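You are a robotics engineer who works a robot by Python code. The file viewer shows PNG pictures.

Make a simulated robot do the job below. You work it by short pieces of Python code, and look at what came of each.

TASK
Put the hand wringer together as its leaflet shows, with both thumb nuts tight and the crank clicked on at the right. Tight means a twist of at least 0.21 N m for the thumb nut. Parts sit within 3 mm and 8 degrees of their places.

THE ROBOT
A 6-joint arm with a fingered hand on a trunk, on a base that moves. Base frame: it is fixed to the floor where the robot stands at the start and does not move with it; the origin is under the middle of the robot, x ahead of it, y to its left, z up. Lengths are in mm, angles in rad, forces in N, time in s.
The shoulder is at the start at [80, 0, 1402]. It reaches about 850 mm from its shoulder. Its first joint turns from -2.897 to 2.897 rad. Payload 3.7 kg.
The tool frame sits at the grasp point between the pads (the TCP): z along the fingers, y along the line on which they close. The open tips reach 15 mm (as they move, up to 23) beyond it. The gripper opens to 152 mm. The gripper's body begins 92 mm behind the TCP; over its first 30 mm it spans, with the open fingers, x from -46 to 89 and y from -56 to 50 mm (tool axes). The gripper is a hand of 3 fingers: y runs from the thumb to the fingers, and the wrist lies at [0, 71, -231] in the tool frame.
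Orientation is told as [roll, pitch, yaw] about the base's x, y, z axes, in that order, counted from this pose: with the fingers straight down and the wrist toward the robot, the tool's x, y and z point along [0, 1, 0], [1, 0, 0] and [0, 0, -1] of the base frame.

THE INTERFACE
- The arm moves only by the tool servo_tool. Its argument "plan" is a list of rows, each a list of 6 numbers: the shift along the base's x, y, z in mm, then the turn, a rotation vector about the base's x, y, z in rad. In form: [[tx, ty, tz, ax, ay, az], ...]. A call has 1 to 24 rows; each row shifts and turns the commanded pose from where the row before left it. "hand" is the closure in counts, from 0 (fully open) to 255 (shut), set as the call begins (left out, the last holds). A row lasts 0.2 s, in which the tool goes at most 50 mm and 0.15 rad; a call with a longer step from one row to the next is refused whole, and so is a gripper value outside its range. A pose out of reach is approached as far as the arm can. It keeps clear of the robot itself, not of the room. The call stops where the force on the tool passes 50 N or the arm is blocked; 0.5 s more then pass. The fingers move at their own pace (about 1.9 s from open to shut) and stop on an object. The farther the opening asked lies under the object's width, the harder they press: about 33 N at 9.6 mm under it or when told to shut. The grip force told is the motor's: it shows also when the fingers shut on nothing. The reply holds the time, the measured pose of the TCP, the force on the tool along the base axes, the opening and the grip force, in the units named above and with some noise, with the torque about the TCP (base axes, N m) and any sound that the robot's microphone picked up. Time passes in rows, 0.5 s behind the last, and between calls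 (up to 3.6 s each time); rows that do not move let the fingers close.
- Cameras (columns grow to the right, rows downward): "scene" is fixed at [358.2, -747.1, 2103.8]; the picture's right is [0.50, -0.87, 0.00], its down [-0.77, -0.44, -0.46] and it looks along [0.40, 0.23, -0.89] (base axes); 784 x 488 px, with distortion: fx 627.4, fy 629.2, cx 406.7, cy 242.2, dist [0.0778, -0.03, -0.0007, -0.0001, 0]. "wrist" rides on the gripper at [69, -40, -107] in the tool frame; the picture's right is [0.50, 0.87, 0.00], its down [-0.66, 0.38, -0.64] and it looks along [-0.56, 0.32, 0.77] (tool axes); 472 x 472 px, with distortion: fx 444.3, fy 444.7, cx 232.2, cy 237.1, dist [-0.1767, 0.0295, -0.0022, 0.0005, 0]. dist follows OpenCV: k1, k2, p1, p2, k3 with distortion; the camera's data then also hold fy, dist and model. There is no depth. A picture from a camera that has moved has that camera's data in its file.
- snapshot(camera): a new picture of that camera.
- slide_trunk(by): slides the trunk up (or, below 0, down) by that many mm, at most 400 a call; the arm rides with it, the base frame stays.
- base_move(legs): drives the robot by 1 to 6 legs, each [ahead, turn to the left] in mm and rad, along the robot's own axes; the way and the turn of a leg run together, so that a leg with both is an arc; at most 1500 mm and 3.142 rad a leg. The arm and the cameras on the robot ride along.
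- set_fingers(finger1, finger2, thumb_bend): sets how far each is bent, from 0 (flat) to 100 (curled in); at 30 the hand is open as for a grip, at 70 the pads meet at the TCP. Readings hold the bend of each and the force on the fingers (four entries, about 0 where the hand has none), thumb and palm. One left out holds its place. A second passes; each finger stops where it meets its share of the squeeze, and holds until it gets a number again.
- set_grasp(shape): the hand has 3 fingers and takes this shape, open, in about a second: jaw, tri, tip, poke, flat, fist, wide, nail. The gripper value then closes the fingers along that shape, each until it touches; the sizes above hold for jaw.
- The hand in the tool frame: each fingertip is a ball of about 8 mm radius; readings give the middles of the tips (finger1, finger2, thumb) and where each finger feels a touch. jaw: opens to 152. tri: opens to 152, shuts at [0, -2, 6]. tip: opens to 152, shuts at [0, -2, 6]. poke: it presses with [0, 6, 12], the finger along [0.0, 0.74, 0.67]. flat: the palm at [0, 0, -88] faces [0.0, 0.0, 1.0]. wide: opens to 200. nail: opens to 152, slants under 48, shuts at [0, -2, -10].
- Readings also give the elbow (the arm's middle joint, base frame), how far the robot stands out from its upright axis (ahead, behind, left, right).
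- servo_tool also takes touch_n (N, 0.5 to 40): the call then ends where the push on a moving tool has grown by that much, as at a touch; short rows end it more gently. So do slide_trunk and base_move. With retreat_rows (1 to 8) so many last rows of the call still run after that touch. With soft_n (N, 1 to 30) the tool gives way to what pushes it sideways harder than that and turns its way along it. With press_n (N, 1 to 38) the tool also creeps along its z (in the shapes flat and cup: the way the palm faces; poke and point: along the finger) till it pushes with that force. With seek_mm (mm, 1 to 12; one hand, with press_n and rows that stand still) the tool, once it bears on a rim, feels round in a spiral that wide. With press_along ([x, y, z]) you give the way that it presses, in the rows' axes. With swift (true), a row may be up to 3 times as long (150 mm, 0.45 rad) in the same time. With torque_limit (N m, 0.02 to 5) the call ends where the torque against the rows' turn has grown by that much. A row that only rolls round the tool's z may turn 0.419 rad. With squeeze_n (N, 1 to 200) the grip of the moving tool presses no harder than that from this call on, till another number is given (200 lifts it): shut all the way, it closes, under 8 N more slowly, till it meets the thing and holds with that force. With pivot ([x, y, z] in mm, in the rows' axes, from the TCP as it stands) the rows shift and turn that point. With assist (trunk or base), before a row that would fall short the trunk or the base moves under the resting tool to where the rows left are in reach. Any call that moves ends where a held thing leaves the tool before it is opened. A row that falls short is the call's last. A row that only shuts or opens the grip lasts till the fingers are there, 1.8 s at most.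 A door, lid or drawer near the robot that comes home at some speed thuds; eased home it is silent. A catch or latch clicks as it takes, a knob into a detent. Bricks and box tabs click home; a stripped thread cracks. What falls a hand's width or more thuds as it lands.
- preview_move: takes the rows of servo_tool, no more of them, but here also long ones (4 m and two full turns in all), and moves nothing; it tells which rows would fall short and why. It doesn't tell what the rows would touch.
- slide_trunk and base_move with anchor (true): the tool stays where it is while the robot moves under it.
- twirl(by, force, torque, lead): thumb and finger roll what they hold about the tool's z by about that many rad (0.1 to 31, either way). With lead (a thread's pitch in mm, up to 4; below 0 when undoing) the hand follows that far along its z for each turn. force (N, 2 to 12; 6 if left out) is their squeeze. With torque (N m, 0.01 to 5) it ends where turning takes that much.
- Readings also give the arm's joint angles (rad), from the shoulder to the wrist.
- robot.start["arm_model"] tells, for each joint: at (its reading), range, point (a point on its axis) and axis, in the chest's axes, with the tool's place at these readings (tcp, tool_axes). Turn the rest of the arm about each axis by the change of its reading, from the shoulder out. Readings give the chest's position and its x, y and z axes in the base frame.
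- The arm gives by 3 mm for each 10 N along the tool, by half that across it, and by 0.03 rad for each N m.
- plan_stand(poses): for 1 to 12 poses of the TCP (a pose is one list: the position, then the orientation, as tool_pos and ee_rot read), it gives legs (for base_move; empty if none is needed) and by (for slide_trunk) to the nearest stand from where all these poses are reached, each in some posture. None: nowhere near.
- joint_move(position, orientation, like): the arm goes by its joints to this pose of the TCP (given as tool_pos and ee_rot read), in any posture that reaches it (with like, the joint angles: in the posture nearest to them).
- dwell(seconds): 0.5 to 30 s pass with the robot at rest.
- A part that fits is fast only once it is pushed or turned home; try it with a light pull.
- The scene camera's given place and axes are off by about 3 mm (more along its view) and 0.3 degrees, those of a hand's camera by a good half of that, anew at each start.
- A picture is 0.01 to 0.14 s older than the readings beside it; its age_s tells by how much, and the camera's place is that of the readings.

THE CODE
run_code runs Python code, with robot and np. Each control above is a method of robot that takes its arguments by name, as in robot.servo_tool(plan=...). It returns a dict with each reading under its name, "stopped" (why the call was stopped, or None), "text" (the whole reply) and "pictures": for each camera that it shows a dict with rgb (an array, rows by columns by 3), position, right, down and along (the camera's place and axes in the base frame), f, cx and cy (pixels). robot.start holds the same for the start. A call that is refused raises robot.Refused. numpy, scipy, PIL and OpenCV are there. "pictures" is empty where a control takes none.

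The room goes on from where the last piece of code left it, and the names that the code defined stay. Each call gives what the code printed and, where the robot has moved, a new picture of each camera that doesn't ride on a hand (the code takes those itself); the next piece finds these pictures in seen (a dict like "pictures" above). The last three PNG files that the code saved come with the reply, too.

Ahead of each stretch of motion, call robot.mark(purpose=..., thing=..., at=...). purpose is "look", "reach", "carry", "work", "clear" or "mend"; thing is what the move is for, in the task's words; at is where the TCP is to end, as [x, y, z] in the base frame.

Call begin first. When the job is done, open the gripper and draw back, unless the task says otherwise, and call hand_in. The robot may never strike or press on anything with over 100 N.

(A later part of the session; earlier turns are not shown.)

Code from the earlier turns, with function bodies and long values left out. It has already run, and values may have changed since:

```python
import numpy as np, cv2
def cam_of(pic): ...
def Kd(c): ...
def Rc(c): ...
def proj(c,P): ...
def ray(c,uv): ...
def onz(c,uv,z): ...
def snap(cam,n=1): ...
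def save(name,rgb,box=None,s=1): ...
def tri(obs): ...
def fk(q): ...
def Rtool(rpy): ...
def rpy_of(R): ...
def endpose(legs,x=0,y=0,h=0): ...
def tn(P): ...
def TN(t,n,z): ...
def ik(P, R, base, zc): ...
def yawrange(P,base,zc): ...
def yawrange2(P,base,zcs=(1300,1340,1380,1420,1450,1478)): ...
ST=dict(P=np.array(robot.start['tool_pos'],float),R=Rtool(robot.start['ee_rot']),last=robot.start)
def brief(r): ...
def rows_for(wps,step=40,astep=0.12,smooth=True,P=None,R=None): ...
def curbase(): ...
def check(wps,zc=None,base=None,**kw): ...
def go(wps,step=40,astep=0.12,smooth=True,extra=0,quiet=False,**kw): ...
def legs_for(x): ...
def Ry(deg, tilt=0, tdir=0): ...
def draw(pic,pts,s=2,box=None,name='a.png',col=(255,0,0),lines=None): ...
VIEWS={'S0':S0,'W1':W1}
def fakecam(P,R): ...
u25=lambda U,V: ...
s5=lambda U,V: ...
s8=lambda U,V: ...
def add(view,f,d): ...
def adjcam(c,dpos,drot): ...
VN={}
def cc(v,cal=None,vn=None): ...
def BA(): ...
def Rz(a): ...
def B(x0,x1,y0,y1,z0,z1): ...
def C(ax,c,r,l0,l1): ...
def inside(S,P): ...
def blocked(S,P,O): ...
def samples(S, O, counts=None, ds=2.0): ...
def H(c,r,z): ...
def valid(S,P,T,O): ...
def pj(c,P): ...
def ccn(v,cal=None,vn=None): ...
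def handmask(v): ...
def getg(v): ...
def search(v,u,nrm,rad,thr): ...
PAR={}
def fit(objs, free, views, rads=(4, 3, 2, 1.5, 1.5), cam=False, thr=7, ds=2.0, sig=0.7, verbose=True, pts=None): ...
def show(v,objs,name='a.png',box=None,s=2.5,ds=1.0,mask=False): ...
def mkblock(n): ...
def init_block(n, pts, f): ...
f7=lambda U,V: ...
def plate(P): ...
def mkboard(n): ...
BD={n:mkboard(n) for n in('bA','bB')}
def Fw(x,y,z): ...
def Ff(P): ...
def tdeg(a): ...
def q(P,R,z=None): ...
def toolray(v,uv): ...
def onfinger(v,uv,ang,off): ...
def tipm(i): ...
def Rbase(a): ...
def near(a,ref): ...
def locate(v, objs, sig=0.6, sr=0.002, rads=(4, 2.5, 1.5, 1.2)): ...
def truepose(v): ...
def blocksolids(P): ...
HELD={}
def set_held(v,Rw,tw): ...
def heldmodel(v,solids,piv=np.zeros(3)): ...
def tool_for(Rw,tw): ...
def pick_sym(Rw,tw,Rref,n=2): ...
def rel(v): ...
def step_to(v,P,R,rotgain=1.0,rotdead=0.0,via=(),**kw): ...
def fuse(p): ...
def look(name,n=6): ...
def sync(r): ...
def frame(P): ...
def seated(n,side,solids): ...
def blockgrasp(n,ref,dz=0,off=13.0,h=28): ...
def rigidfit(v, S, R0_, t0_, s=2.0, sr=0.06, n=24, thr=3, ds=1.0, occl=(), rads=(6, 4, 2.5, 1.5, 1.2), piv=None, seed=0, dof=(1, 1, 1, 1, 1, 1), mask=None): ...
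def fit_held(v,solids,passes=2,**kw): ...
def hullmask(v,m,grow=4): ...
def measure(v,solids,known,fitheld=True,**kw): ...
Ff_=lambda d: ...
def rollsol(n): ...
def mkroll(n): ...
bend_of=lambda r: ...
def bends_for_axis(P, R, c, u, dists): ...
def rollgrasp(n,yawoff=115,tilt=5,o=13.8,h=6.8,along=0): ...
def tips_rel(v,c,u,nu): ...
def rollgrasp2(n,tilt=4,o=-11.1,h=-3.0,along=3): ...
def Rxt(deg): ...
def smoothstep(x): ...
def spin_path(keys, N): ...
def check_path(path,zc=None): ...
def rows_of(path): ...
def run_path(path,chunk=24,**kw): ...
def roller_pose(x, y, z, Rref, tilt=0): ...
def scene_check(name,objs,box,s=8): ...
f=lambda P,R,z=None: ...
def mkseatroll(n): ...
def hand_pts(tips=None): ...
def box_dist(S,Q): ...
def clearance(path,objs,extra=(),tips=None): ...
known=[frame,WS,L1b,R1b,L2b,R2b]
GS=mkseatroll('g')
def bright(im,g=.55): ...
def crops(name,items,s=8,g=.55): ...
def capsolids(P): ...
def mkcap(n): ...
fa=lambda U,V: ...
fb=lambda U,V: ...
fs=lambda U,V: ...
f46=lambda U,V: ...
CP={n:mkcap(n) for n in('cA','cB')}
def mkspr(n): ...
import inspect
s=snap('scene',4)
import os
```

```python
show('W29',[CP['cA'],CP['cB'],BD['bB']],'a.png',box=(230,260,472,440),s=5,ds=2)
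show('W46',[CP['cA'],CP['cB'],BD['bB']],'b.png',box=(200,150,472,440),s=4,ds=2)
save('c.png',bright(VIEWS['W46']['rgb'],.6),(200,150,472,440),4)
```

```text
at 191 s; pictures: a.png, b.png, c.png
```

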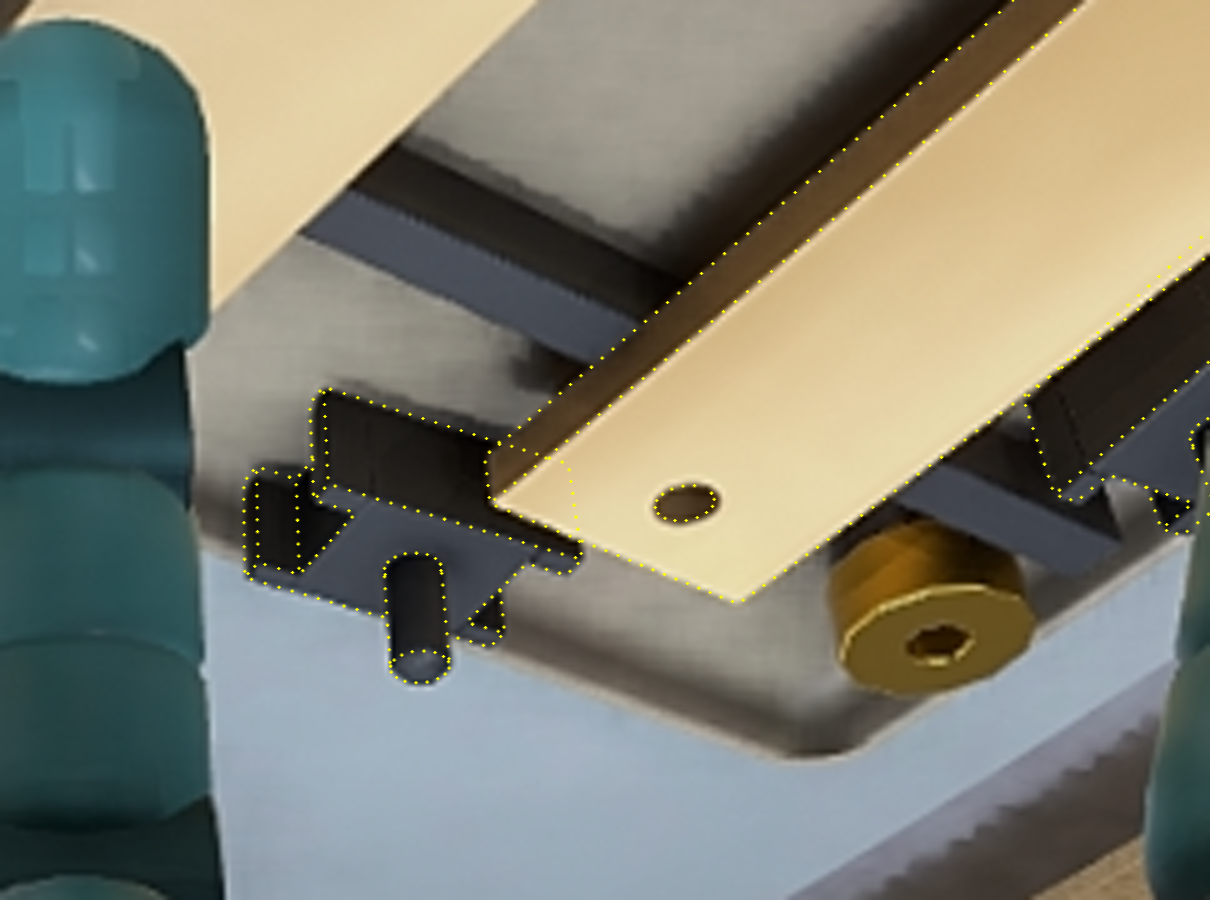

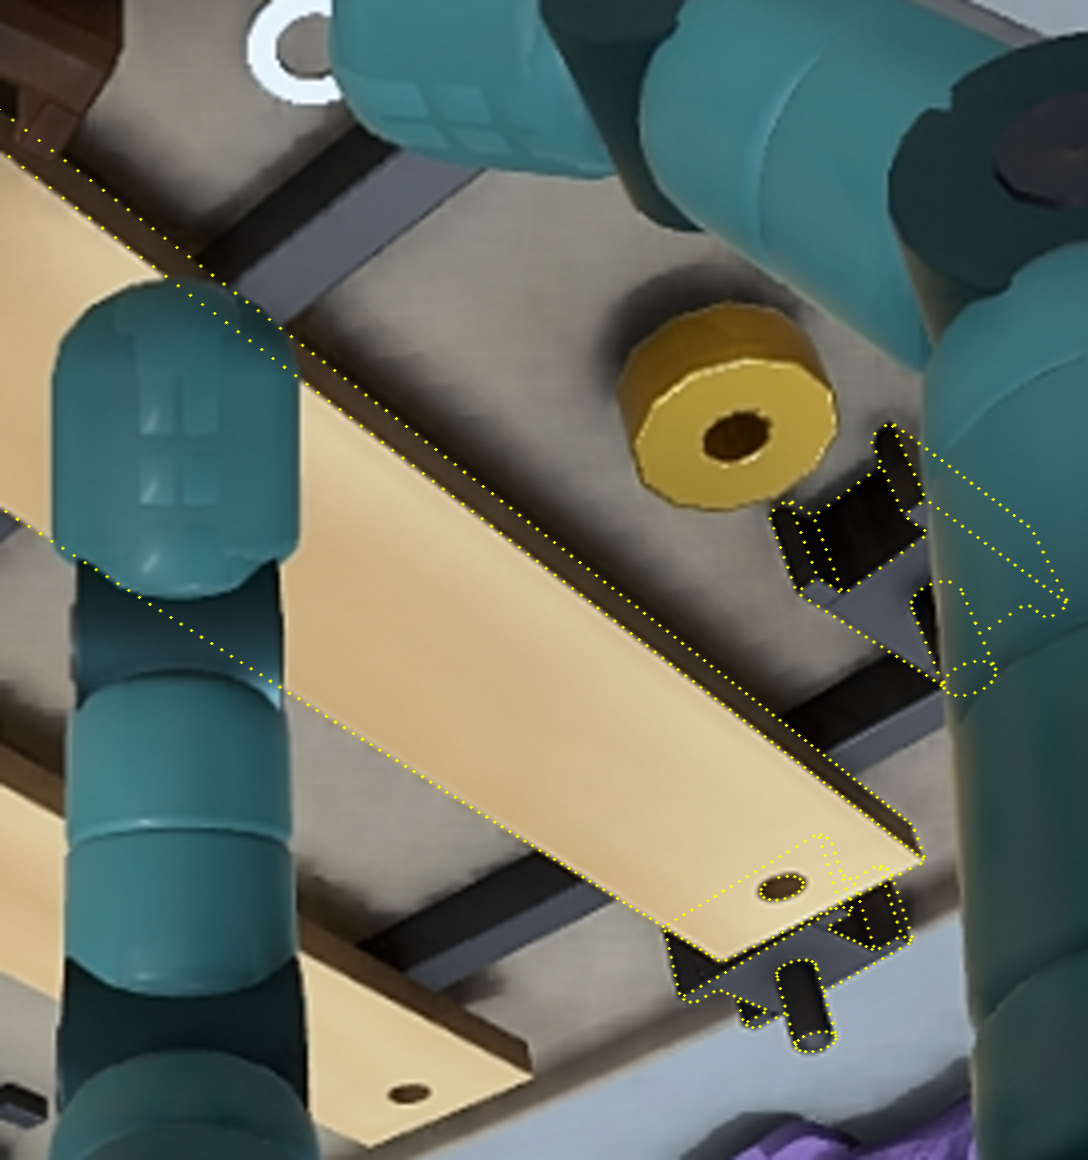

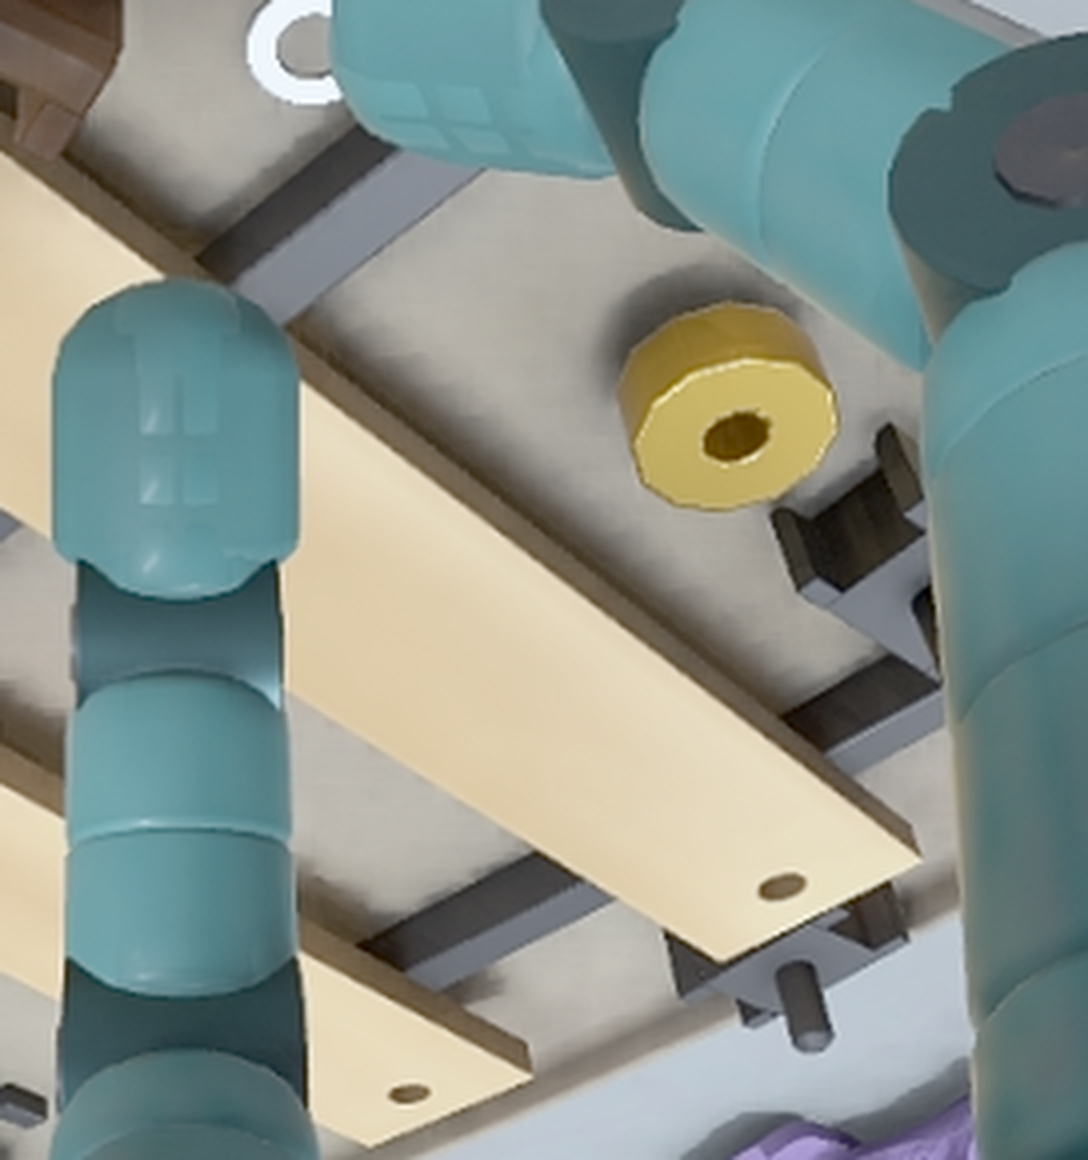

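```python
cB=np.array([PAR['cBx'],PAR['cBy'],0]); print(tn(cB), tdeg(PAR['cBa']))
P0=ST['P']
w1=[(P0+[0,0,72],None),(TN(655,640,1058),None)]
check(w1)
save_ST=(ST['P'].copy(),ST['R'].copy())
ST['P']=TN(655,640,1058)
w2=[(TN(560,645,1064),Ry(-165)),(TN(470,635,1050),Ry(-148)),(TN(200,596,950),Ry(-98)),(TN(112,592,900),Ry(-85)),(cB+[0,0,872],Ry(-85))]
check(w2)
rows,Pu,Ru=rows_for(w2)
tips=np.array([[15.6,9,6.3],[-15.6,9,6.3],[0,-18,6.3]])
clearance([(P,R.as_matrix()) for P,R in zip(Pu,Ru)],[frame],tips=tips)
ST['P'],ST['R']=save_ST
b,zc=curbase(); print(q(cB+[0,0,839.5],Ry(-85)))
print(len(known),known)
```

```text
[102. 592.   0.] -175.00386339849823
4 rows: ['0.53/494/q7 2.1', '0.48/483/q7 2.1', '0.37/463/q7 2.2', '0.28/437/q7 2.3', '0.23/423/q7 2.3']
17 rows: ['0.23/423/q7 2.3', '0.21/410/q7 2.3', '0.18/386/q7 2.4', '0.15/365/q7 2.4', '0.12/350/q7 2.4', '0.11/338/q7 2.3', '0.11/329/q7 2.3', '0.14/325/q7 2.2', '0.19/325/q7 2.2', '0.24/329/q7 2.2', '0.29/336/q7 2.2', '0.35/346/q7 2.1', '0.41/360/q7 2.1', '0.46/377/q7 2.1', '0.54/402/q7 2.1', '0.61/429/q7 2.1', '0.69/459/q7 2.0', '0.76/475/q7 2.0']
clear 58(10) 44(9) 26(9) 31(5) 38(5) 59(6) 84(7) 107(7) 137(7) 170(7) 204(7) 241(7) 261(4) 284(4) 305(4) 329(4) 350(4) 352(4)
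m0.86 D501 q=[-0.63  0.02  0.    1.45  0.65 -1.15  1.93] elbow [ 323.  391. 1133.]
6 [<function frame at 0x7f6f90420b80>, <function mkseatroll.<locals>.m at 0x7f6f9017c040>, <function seated.<locals>.m at 0x7f6f907434c0>, <function seated.<locals>.m at 0x7f6f90428540>, <function seated.<locals>.m at 0x7f6f90182340>, <function seated.<locals>.m at 0x7f6f901c1c60>]
at 191 s; pictures: none, as the robot has not moved
```

```python
robot.mark(purpose='clear',thing='grey roller',at=[float(x) for x in TN(655,640,1058)])
r=go(w1,quiet=True)
robot.mark(purpose='reach',thing='first cap',at=[float(x) for x in cB+[0,0,839.5]])
r=go(w2,hand=221)
look('W60')
Pt,Rt=locate('W60',[CP['cB'],BD['bB'],BD['bA'],CP['cA']])
print(tn(Pt),Pt,Pt-np.array(r['tool_pos']))
show('W60',[CP['cB'],BD['bB'],BD['bA'],CP['cA']],'a.png',s=2.5,ds=2)
```

```text
stopped: None | clock=196.5 tool_pos=[590.6, 82.0, 870.5] ee_rot=[-0.002, -0.004, -1.177] ft_force=[0.3, 0.5, 0.0] ft_torque=[-0.01, 0.0, 0.03] finger_gap=19.7 gripper_force=0.0 bend=[65.0, 65.0, 65.0] finger forces=[0.1, 0.1, 0.0, 0.0, 0.0, 0.0] fingertips=[[16.2, 9.6, 5.8], [-14.9, 9.1, 6.3], [-0.5, -19.4, 6.2]] joint angles=[-0.642, -0.007, 0.0, 1.593, 0.614, -1.241, 2.026]
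    joints allow a turn about the tool's z of : [0.698, -1.396]
    chest [369.3, -247.6, 1474.0] elbow [462.6, -197.2, 1133.9] base [368.6, -244.6, 0.305]
    meas-cmd [-4.4  1.5 -1.5] [-0.004  0.     0.001]
locate W60 269 0.31 [-0.7656  1.316  -0.9095  0.0031 -0.0007 -0.0026]
[ 98. 588. 870.] [590.75227495  82.99021323 870.15483245] [ 0.15227495  0.99021323 -0.34516755]
at 197 s; pictures: scene, a.png
```

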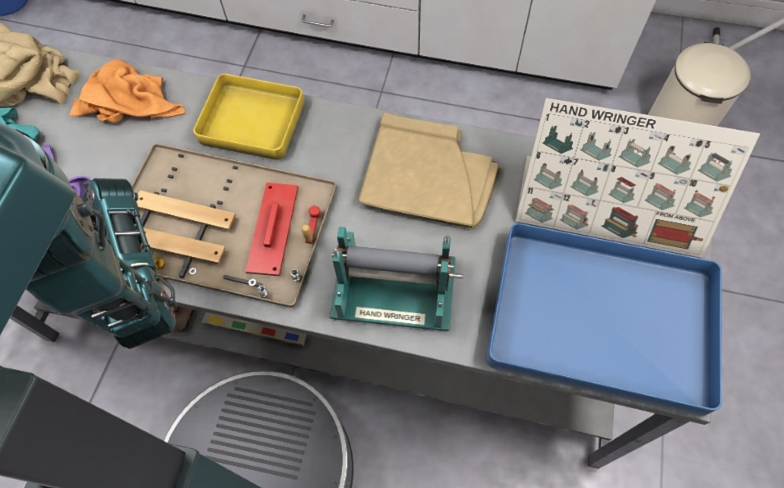

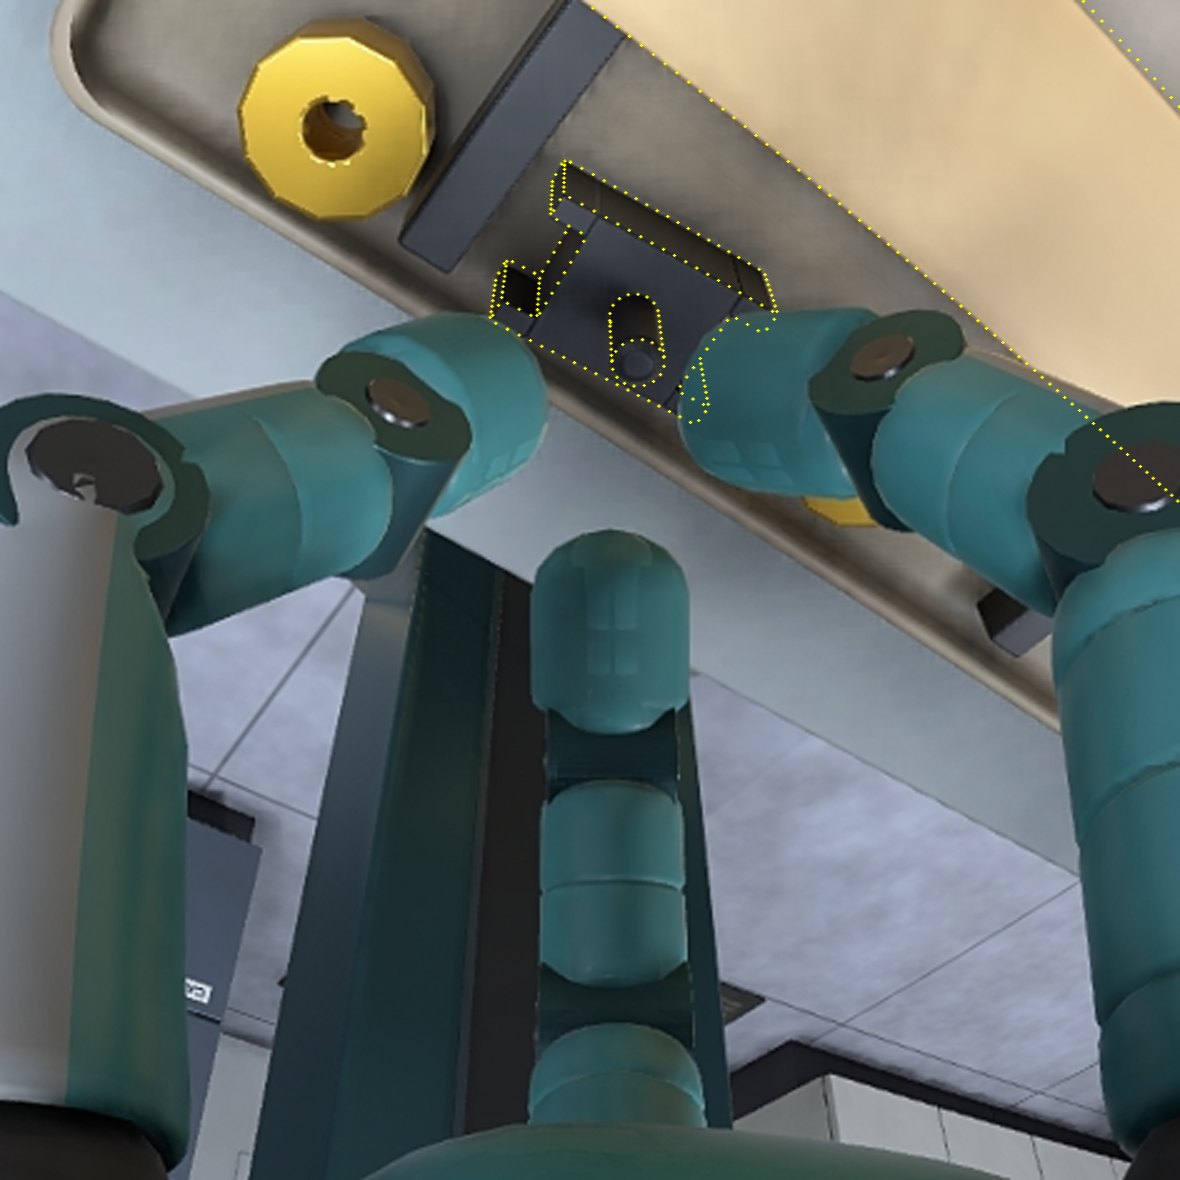

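```python
G=cB+[0,0,839.8]
r=step_to('W60',G,Ry(-85),rotdead=.012,via=[(cB+[0,0,856],None)],step=14)
look('W61')
Pt,Rt=locate('W61',[CP['cB'],BD['bB']])
print(Pt-G,Pt-np.array(r['tool_pos']))
print((Pt+VIEWS['W61']['tips']@Rt.T-cB).round(1))
show('W61',[CP['cB'],BD['bB']],'a.png',s=2.5,ds=2)
```

```text
stopped: None | clock=197.8 tool_pos=[595.7, 78.0, 842.3] ee_rot=[-0.002, -0.002, -1.179] ft_force=[-0.2, 0.7, -0.8] ft_torque=[0.01, -0.01, -0.02] finger_gap=19.7 gripper_force=0.1 bend=[65.0, 65.0, 65.0] finger forces=[0.1, 0.0, 0.0, 0.0, 0.0, 0.0] fingertips=[[16.2, 9.6, 5.8], [-14.9, 9.1, 6.3], [-0.5, -19.4, 6.2]] joint angles=[-0.62, 0.012, 0.0, 1.457, 0.649, -1.155, 1.932]
    joints allow a turn about the tool's z of : [0.698, -5.236]
    chest [369.3, -247.5, 1474.0] elbow [473.4, -189.7, 1134.5] base [368.6, -244.6, 0.305]
    meas-cmd [ 0.7 -2.5  2.5] [-0.002  0.002 -0.   ]
locate W61 155 0.38 [-0.0354  1.6169 -0.3776  0.0031 -0.0008  0.0004]
[ 1.95922472 -0.21428126  1.82844153] [ 1.25055684  2.2393327  -0.67155847]
[[ 20.6  -2.9 835.8]
 [ -8.3 -14.3 835.3]
 [ -5.9  17.5 835.5]]
at 198 s; pictures: scene, a.png
```

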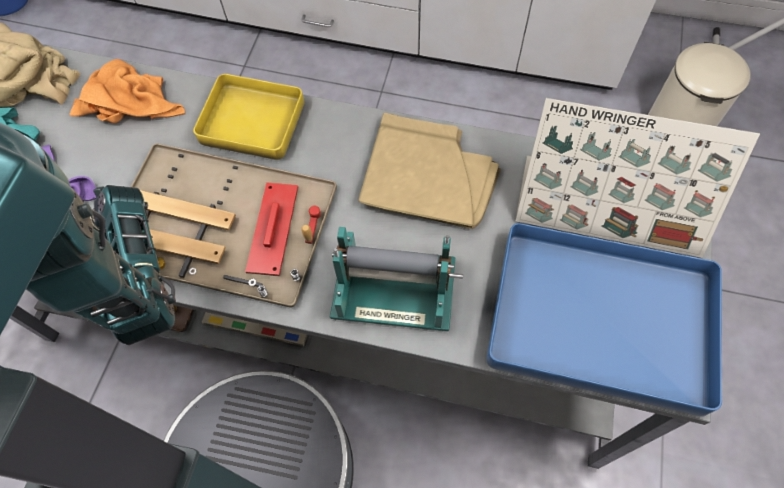

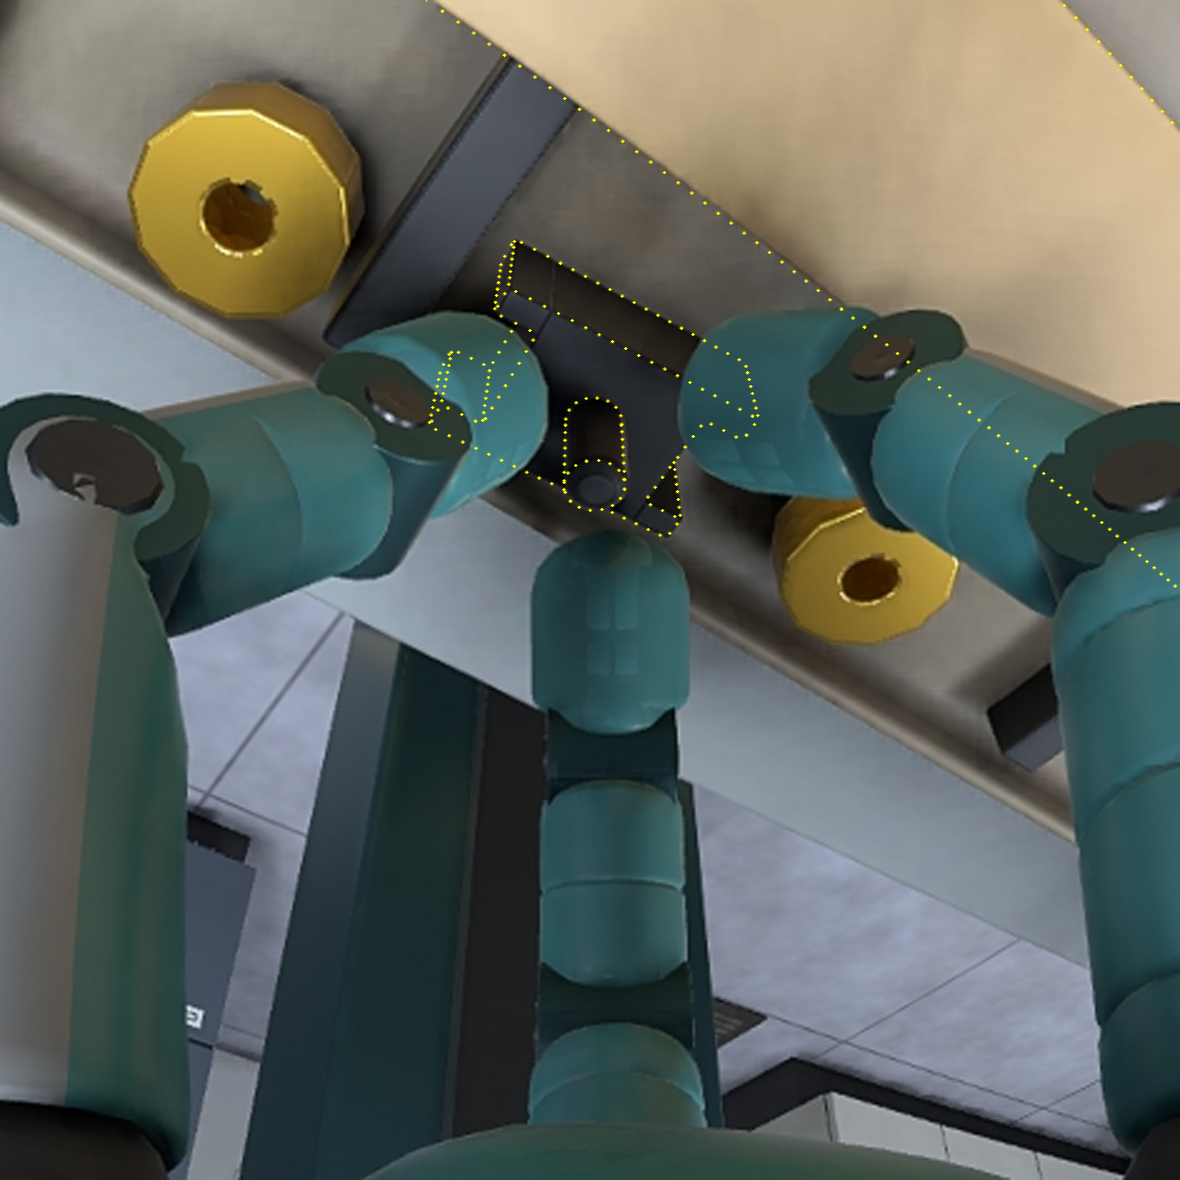

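```python
r=step_to('W61',G+[0.5,0,-0.5],Ry(-85),rotdead=.02,quiet=True)
print(r['tool_pos'])
r=robot.servo_tool(plan=[[0]*6]*3,hand=255,squeeze_n=10); ST['last']=r; brief(r)
look('W62')
Pt,Rt=locate('W62',[BD['bB'],CP['cB']])
print(Pt-G,Pt-np.array(r['tool_pos']))
print((Pt+VIEWS['W62']['tips']@Rt.T-cB).round(1))
show('W62',[CP['cB'],BD['bB']],'a.png',s=2.5,ds=2)
```

```text
[595.1, 78.6, 839.1]
stopped: None | clock=199.9 tool_pos=[595.2, 78.7, 839.3] ee_rot=[-0.002, -0.002, -1.179] ft_force=[0.2, 0.6, 0.2] ft_torque=[0.0, -0.01, 0.01] finger_gap=4.2 gripper_force=9.8 bend=[70.0, 69.0, 69.0] finger forces=[8.4, 9.1, 0.0, 0.0, 9.6, 0.0] fingertips=[[8.7, 4.2, 6.2], [-9.0, 5.1, 6.1], [0.1, -9.2, 5.4]] joint angles=[-0.625, 0.012, 0.0, 1.447, 0.651, -1.145, 1.93]
    mean force : [-0.23, 0.03, 0.28]
    touch : [[2.9, 2.3, 6.7], [-5.0, 2.7, 6.2], [-1.4, -4.7, 6.1]]
    joints allow a turn about the tool's z of : [0.698, -5.236]
    chest [369.3, -247.5, 1474.0] elbow [469.5, -190.3, 1133.7] base [368.6, -244.6, 0.305]
locate W62 80 0.25 [ 0.0608  0.4665  1.0718 -0.0005 -0.0004 -0.0021]
[ 0.6796829  -1.63746002  0.84727763] [0.47101503 0.11615395 1.34727763]
[[ 10.3  -2.2 834.4]
 [ -5.7  -9.8 834.6]
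 [ -2.7   6.9 835.2]]
at 200 s; pictures: scene, a.png
```

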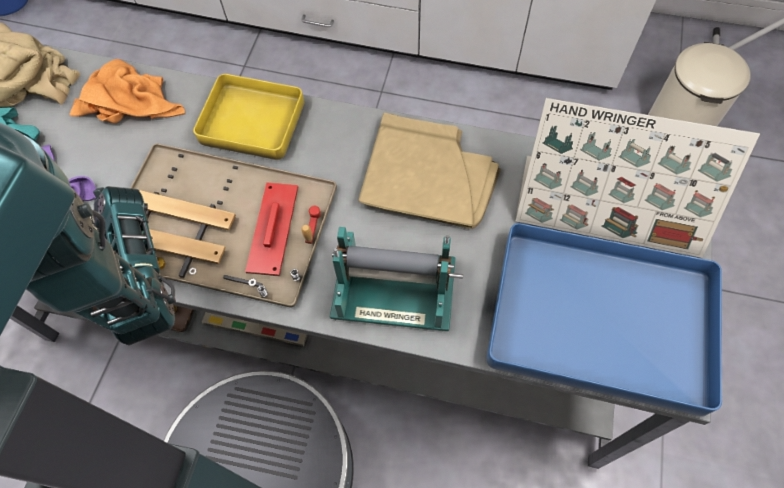

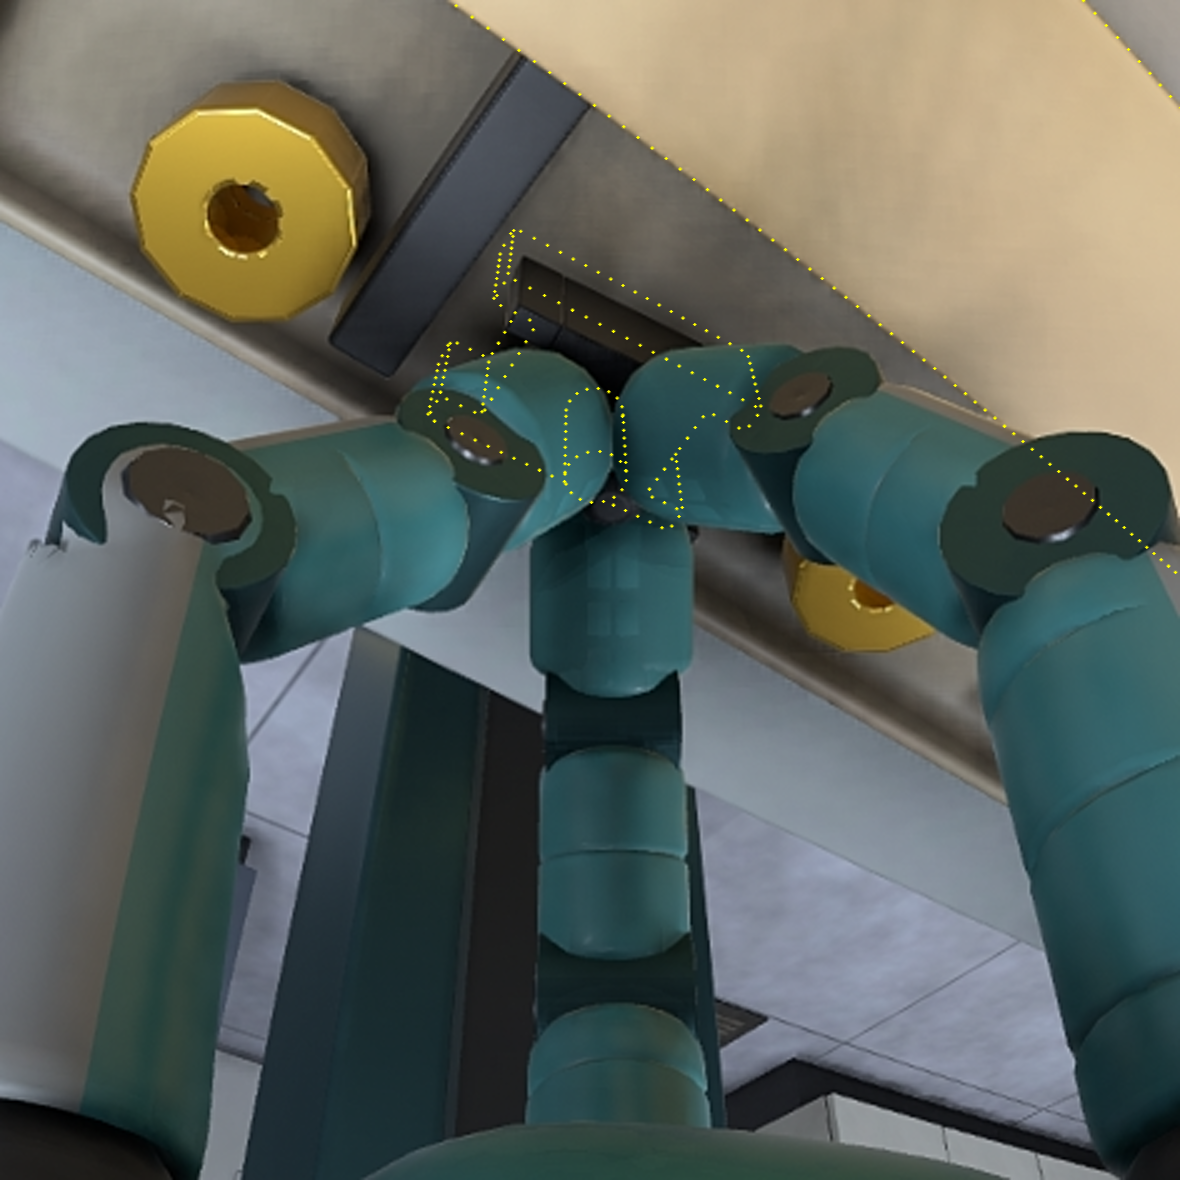

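```python
VN['W62']=VN['W61'].copy()
Pt,Rt=truepose('W62'); print(Pt)
tc=Pt+Rt@np.array([-.4,0.05,0]); set_held('W62',Rz(PAR['cBa']),np.array([tc[0],tc[1],PAR['zt']]))
m=fit_held('W62',capsolids,n=10,s=.8,sr=.04,ds=.7)
show('W62',[m],'b.png',box=(170,70,330,240),s=7,ds=1)
print(HELD)
```

```text
[595.77530355  80.23330497 838.94997551]
rigidfit W62 pts 269 scores [120, 120, 119, 119, 119, 119] dx [-0.92 -1.38  0.21] [-1.3  0.7  2.3]
rigidfit W62 pts 253 scores [122, 121, 97, 64] dx [-0.01 -0.04 -0.03] [-0.1  0.   0.1]
held t [-1.53  1.31 31.68] axes [[-0.999, 0.04, -0.022], [0.041, 0.999, -0.018], [0.022, -0.019, -1.0]]
{'R': array([[-0.9989444 ,  0.04052592,  0.02162731],
       [ 0.04012677,  0.99902181, -0.01858112],
       [-0.02235917, -0.01769367, -0.99959342]]), 't': array([-1.53086206,  1.30726426, 31.68273829])}
at 200 s; pictures: b.png
```

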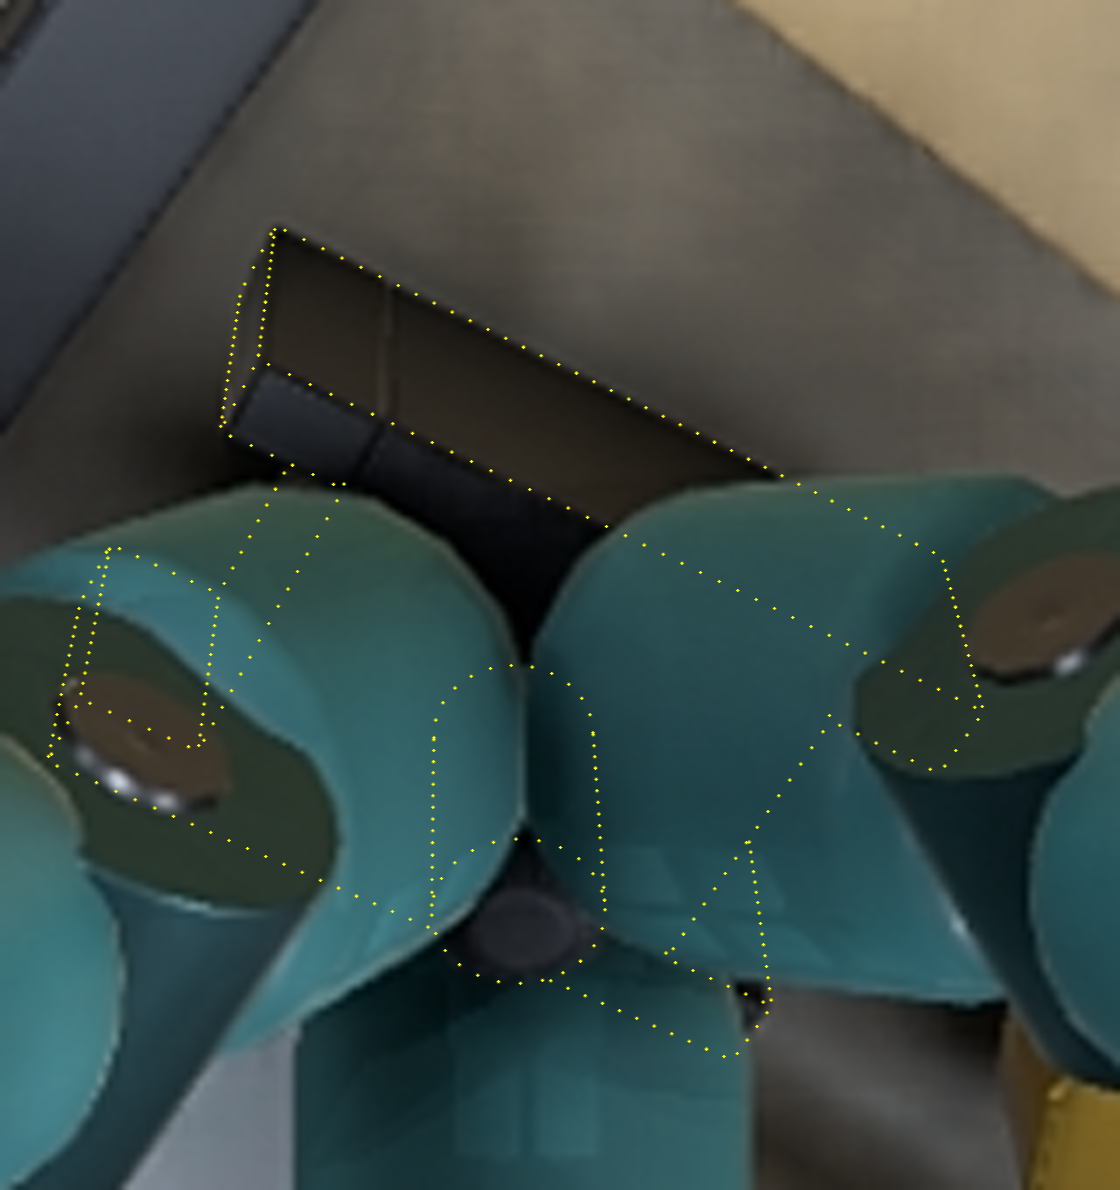

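```python
ST['P'],ST['R']=truepose('W62')
Ph,Rh=pick_sym(Rz(PAR['fa']),Fw(-PAR['X'],0,1008),Ry(-174))
print(tn(Ph),tdeg(rpy_of(Rh)[2]))
P0=ST['P']
w=[(P0+[0,0,35],None),(TN(150,596,930),Ry(-95)),(TN(460,630,1040),Ry(-155)),(Ph+(TN(-25,0,0)-TN(0,0,0))+[0,0,10],Rh),(Ph,Rh)]
check(w)
robot.mark(purpose='carry',thing='first cap',at=[float(x) for x in Ph-[0,0,22]])
r=go(w)
m,pf=measure('W63',capsolids,known+[GS] if GS not in known else known,s=.5,sr=.03,ds=.7)
show('W63',[frame,m],'a.png',s=2.5,ds=2)
```

```text
[ 574.  641. 1040.] -176.5403854069921
17 rows: ['0.86/501/q7 1.9', '0.80/486/q7 2.0', '0.71/454/q7 2.1', '0.62/421/q7 2.2', '0.57/396/q7 2.2', '0.51/377/q7 2.2', '0.44/360/q7 2.2', '0.38/346/q7 2.2', '0.33/335/q7 2.3', '0.30/327/q7 2.3', '0.28/322/q7 2.3', '0.25/321/q7 2.3', '0.22/322/q7 2.4', '0.21/327/q7 2.4', '0.24/334/q7 2.4', '0.27/342/q7 2.5', '0.31/355/q7 2.5', '0.32/369/q7 2.4']
stopped: None | clock=203.8 tool_pos=[782.2, -355.4, 1040.7] ee_rot=[0.014, 0.017, -2.775] ft_force=[0.5, 0.0, -0.5] ft_torque=[0.02, 0.01, 0.0] finger_gap=4.2 gripper_force=9.9 bend=[70.0, 69.0, 69.0] finger forces=[8.1, 8.9, 0.1, 0.1, 9.5, 0.1] fingertips=[[8.7, 4.2, 6.2], [-9.0, 5.1, 6.1], [0.1, -9.2, 5.4]] joint angles=[0.841, 0.126, 0.0, 2.087, 0.538, -1.691, 2.447]
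    touch : [[3.9, 1.5, 5.7], [-4.4, 2.5, 6.2], [-1.4, -4.3, 6.2]]
    joints allow a turn about the tool's z of : [0.524, -0.524]
    chest [369.6, -248.0, 1474.0] elbow [513.9, -262.6, 1140.4] base [368.6, -244.6, 0.305]
    meas-cmd [-1.5 -0.4  1. ] [0.007 0.004 0.001]
locate W63 805 0.24 [ 0.4475  1.2148 -0.9272  0.0001  0.0001  0.0015]
rigidfit W63 pts 212 scores [89, 89, 89, 89, 89, 89] dx [ 0.12  0.25 -0.04] [-1.5 -0.9  0.2]
rigidfit W63 pts 210 scores [91, 90, 89, 74] dx [ 0.08  0.04 -0.06] [-0.1 -0.3 -0.5]
held t [-1.58  0.94 32.06] axes [[-0.999, 0.035, 0.012], [0.035, 0.999, -0.01], [-0.012, -0.01, -1.0]]
part in frame [-104.9     0.74 1007.73] rot deg [ 0.4  -1.47 -0.21]
at 204 s; pictures: scene, a.png
```

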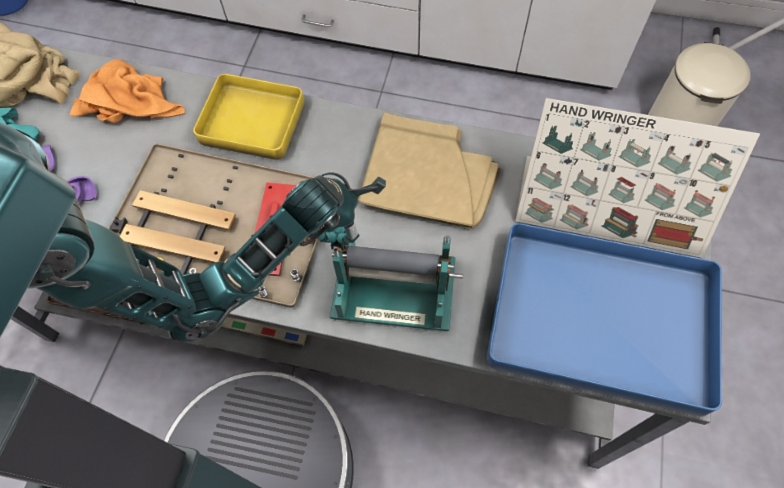

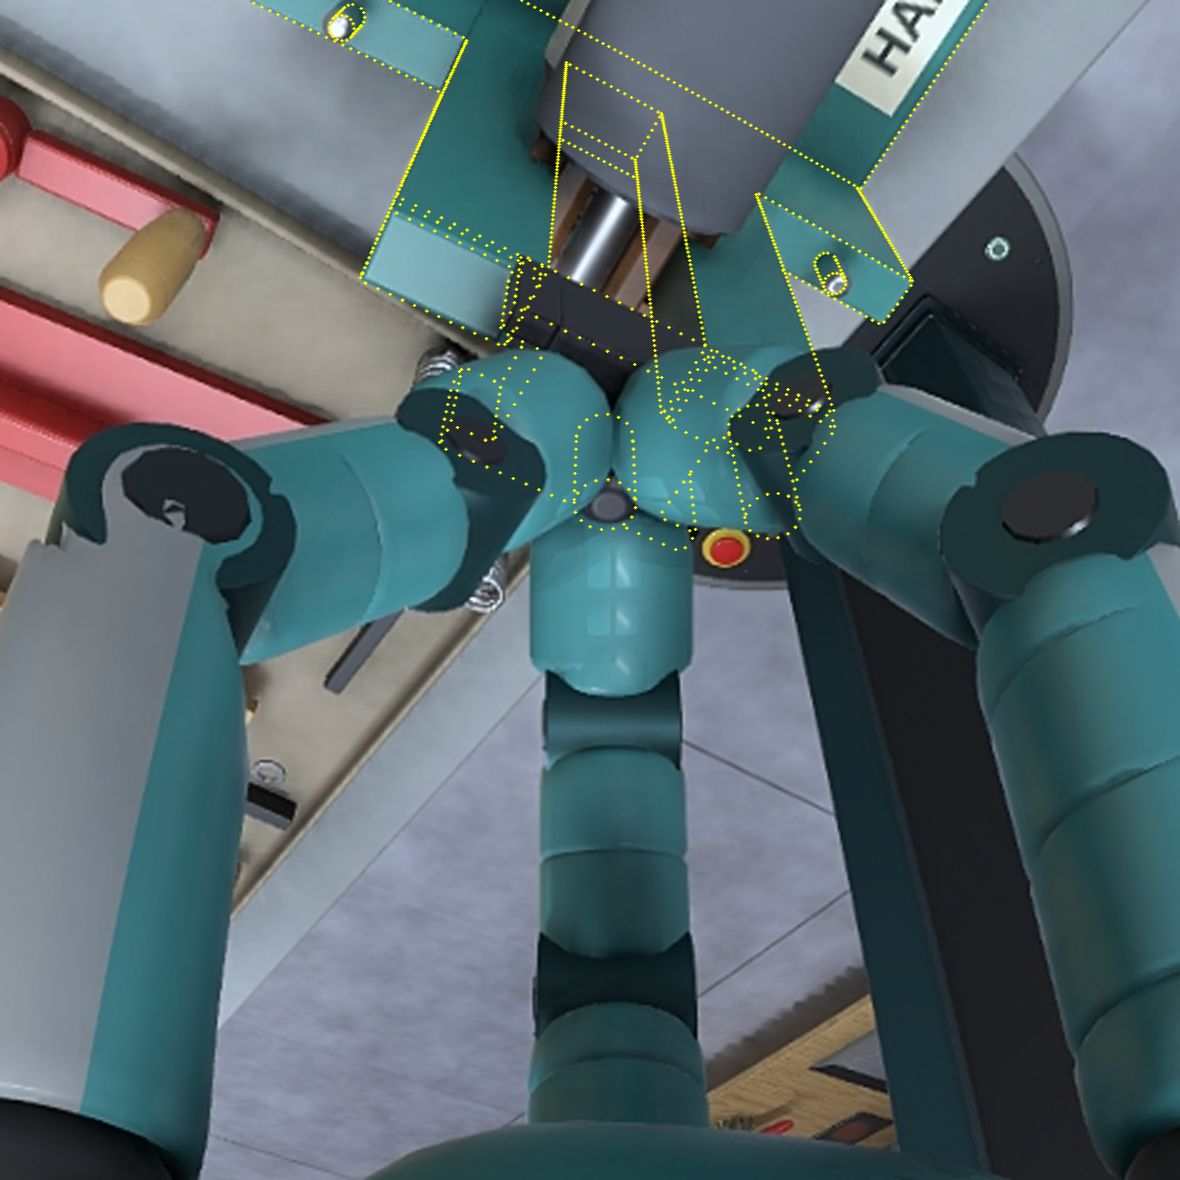

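```python
Pt,Rt=truepose('W63')
P1,R1=pick_sym(Rz(PAR['fa']),Fw(-PAR['X'],0,1002),Rt)
P2,R2=pick_sym(Rz(PAR['fa']),Fw(-PAR['X'],0,983.8),Rt)
d=(R2-Rt)@HELD['t']
r=step_to('W63',P2,R2,rotdead=.04,via=[(P1+d,None)],step=5,touch_n=3)
m,pf=measure('W64',capsolids,known+[GS] if GS not in known else known,s=.5,sr=.03,ds=.7)
show('W64',[frame,m],'a.png',box=(100,20,372,260),s=4.5,ds=2)
```

```text
stopped: None | clock=205.5 tool_pos=[781.9, -355.6, 1015.2] ee_rot=[0.02, 0.018, -2.774] ft_force=[0.4, 0.3, 0.1] ft_torque=[0.06, 0.04, 0.01] finger_gap=4.2 gripper_force=9.8 bend=[70.0, 69.0, 69.0] finger forces=[8.3, 9.1, 0.0, 0.0, 9.7, 0.1] fingertips=[[8.7, 4.2, 6.2], [-9.0, 5.1, 6.1], [0.1, -9.2, 5.4]] joint angles=[0.841, 0.091, 0.0, 2.03, 0.531, -1.607, 2.396]
    touch : [[3.5, 0.7, 5.9], [-3.6, 1.8, 6.1], [-1.4, -3.7, 5.9]]
    joints allow a turn about the tool's z of : [0.524, -0.698]
    chest [369.4, -247.6, 1474.0] elbow [503.4, -256.0, 1136.2] base [368.6, -244.6, 0.305]
    meas-cmd [-1.6 -0.2 -0.7] [-0.006 -0.003 -0.   ]
locate W64 726 0.26 [0.4783 1.4547 0.1333 0.0001 0.0008 0.0012]
rigidfit W64 pts 146 scores [78, 78, 78, 54, 54, 53] dx [-0.18 -0.05  0.06] [ 0.5 -1.4 -0.2]
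rigidfit W64 pts 146 scores [78, 77, 77, 71] dx [ 0.01 -0.   -0.03] [ 0.  -0.1 -0.1]
held t [-1.67  0.86 32.41] axes [[-1.0, 0.029, 0.013], [0.029, 0.999, 0.018], [-0.012, 0.018, -1.0]]
part in frame [-105.19    0.59  983.14] rot deg [ 1.99 -1.89 -0.53]
at 205 s; pictures: scene, a.png
```

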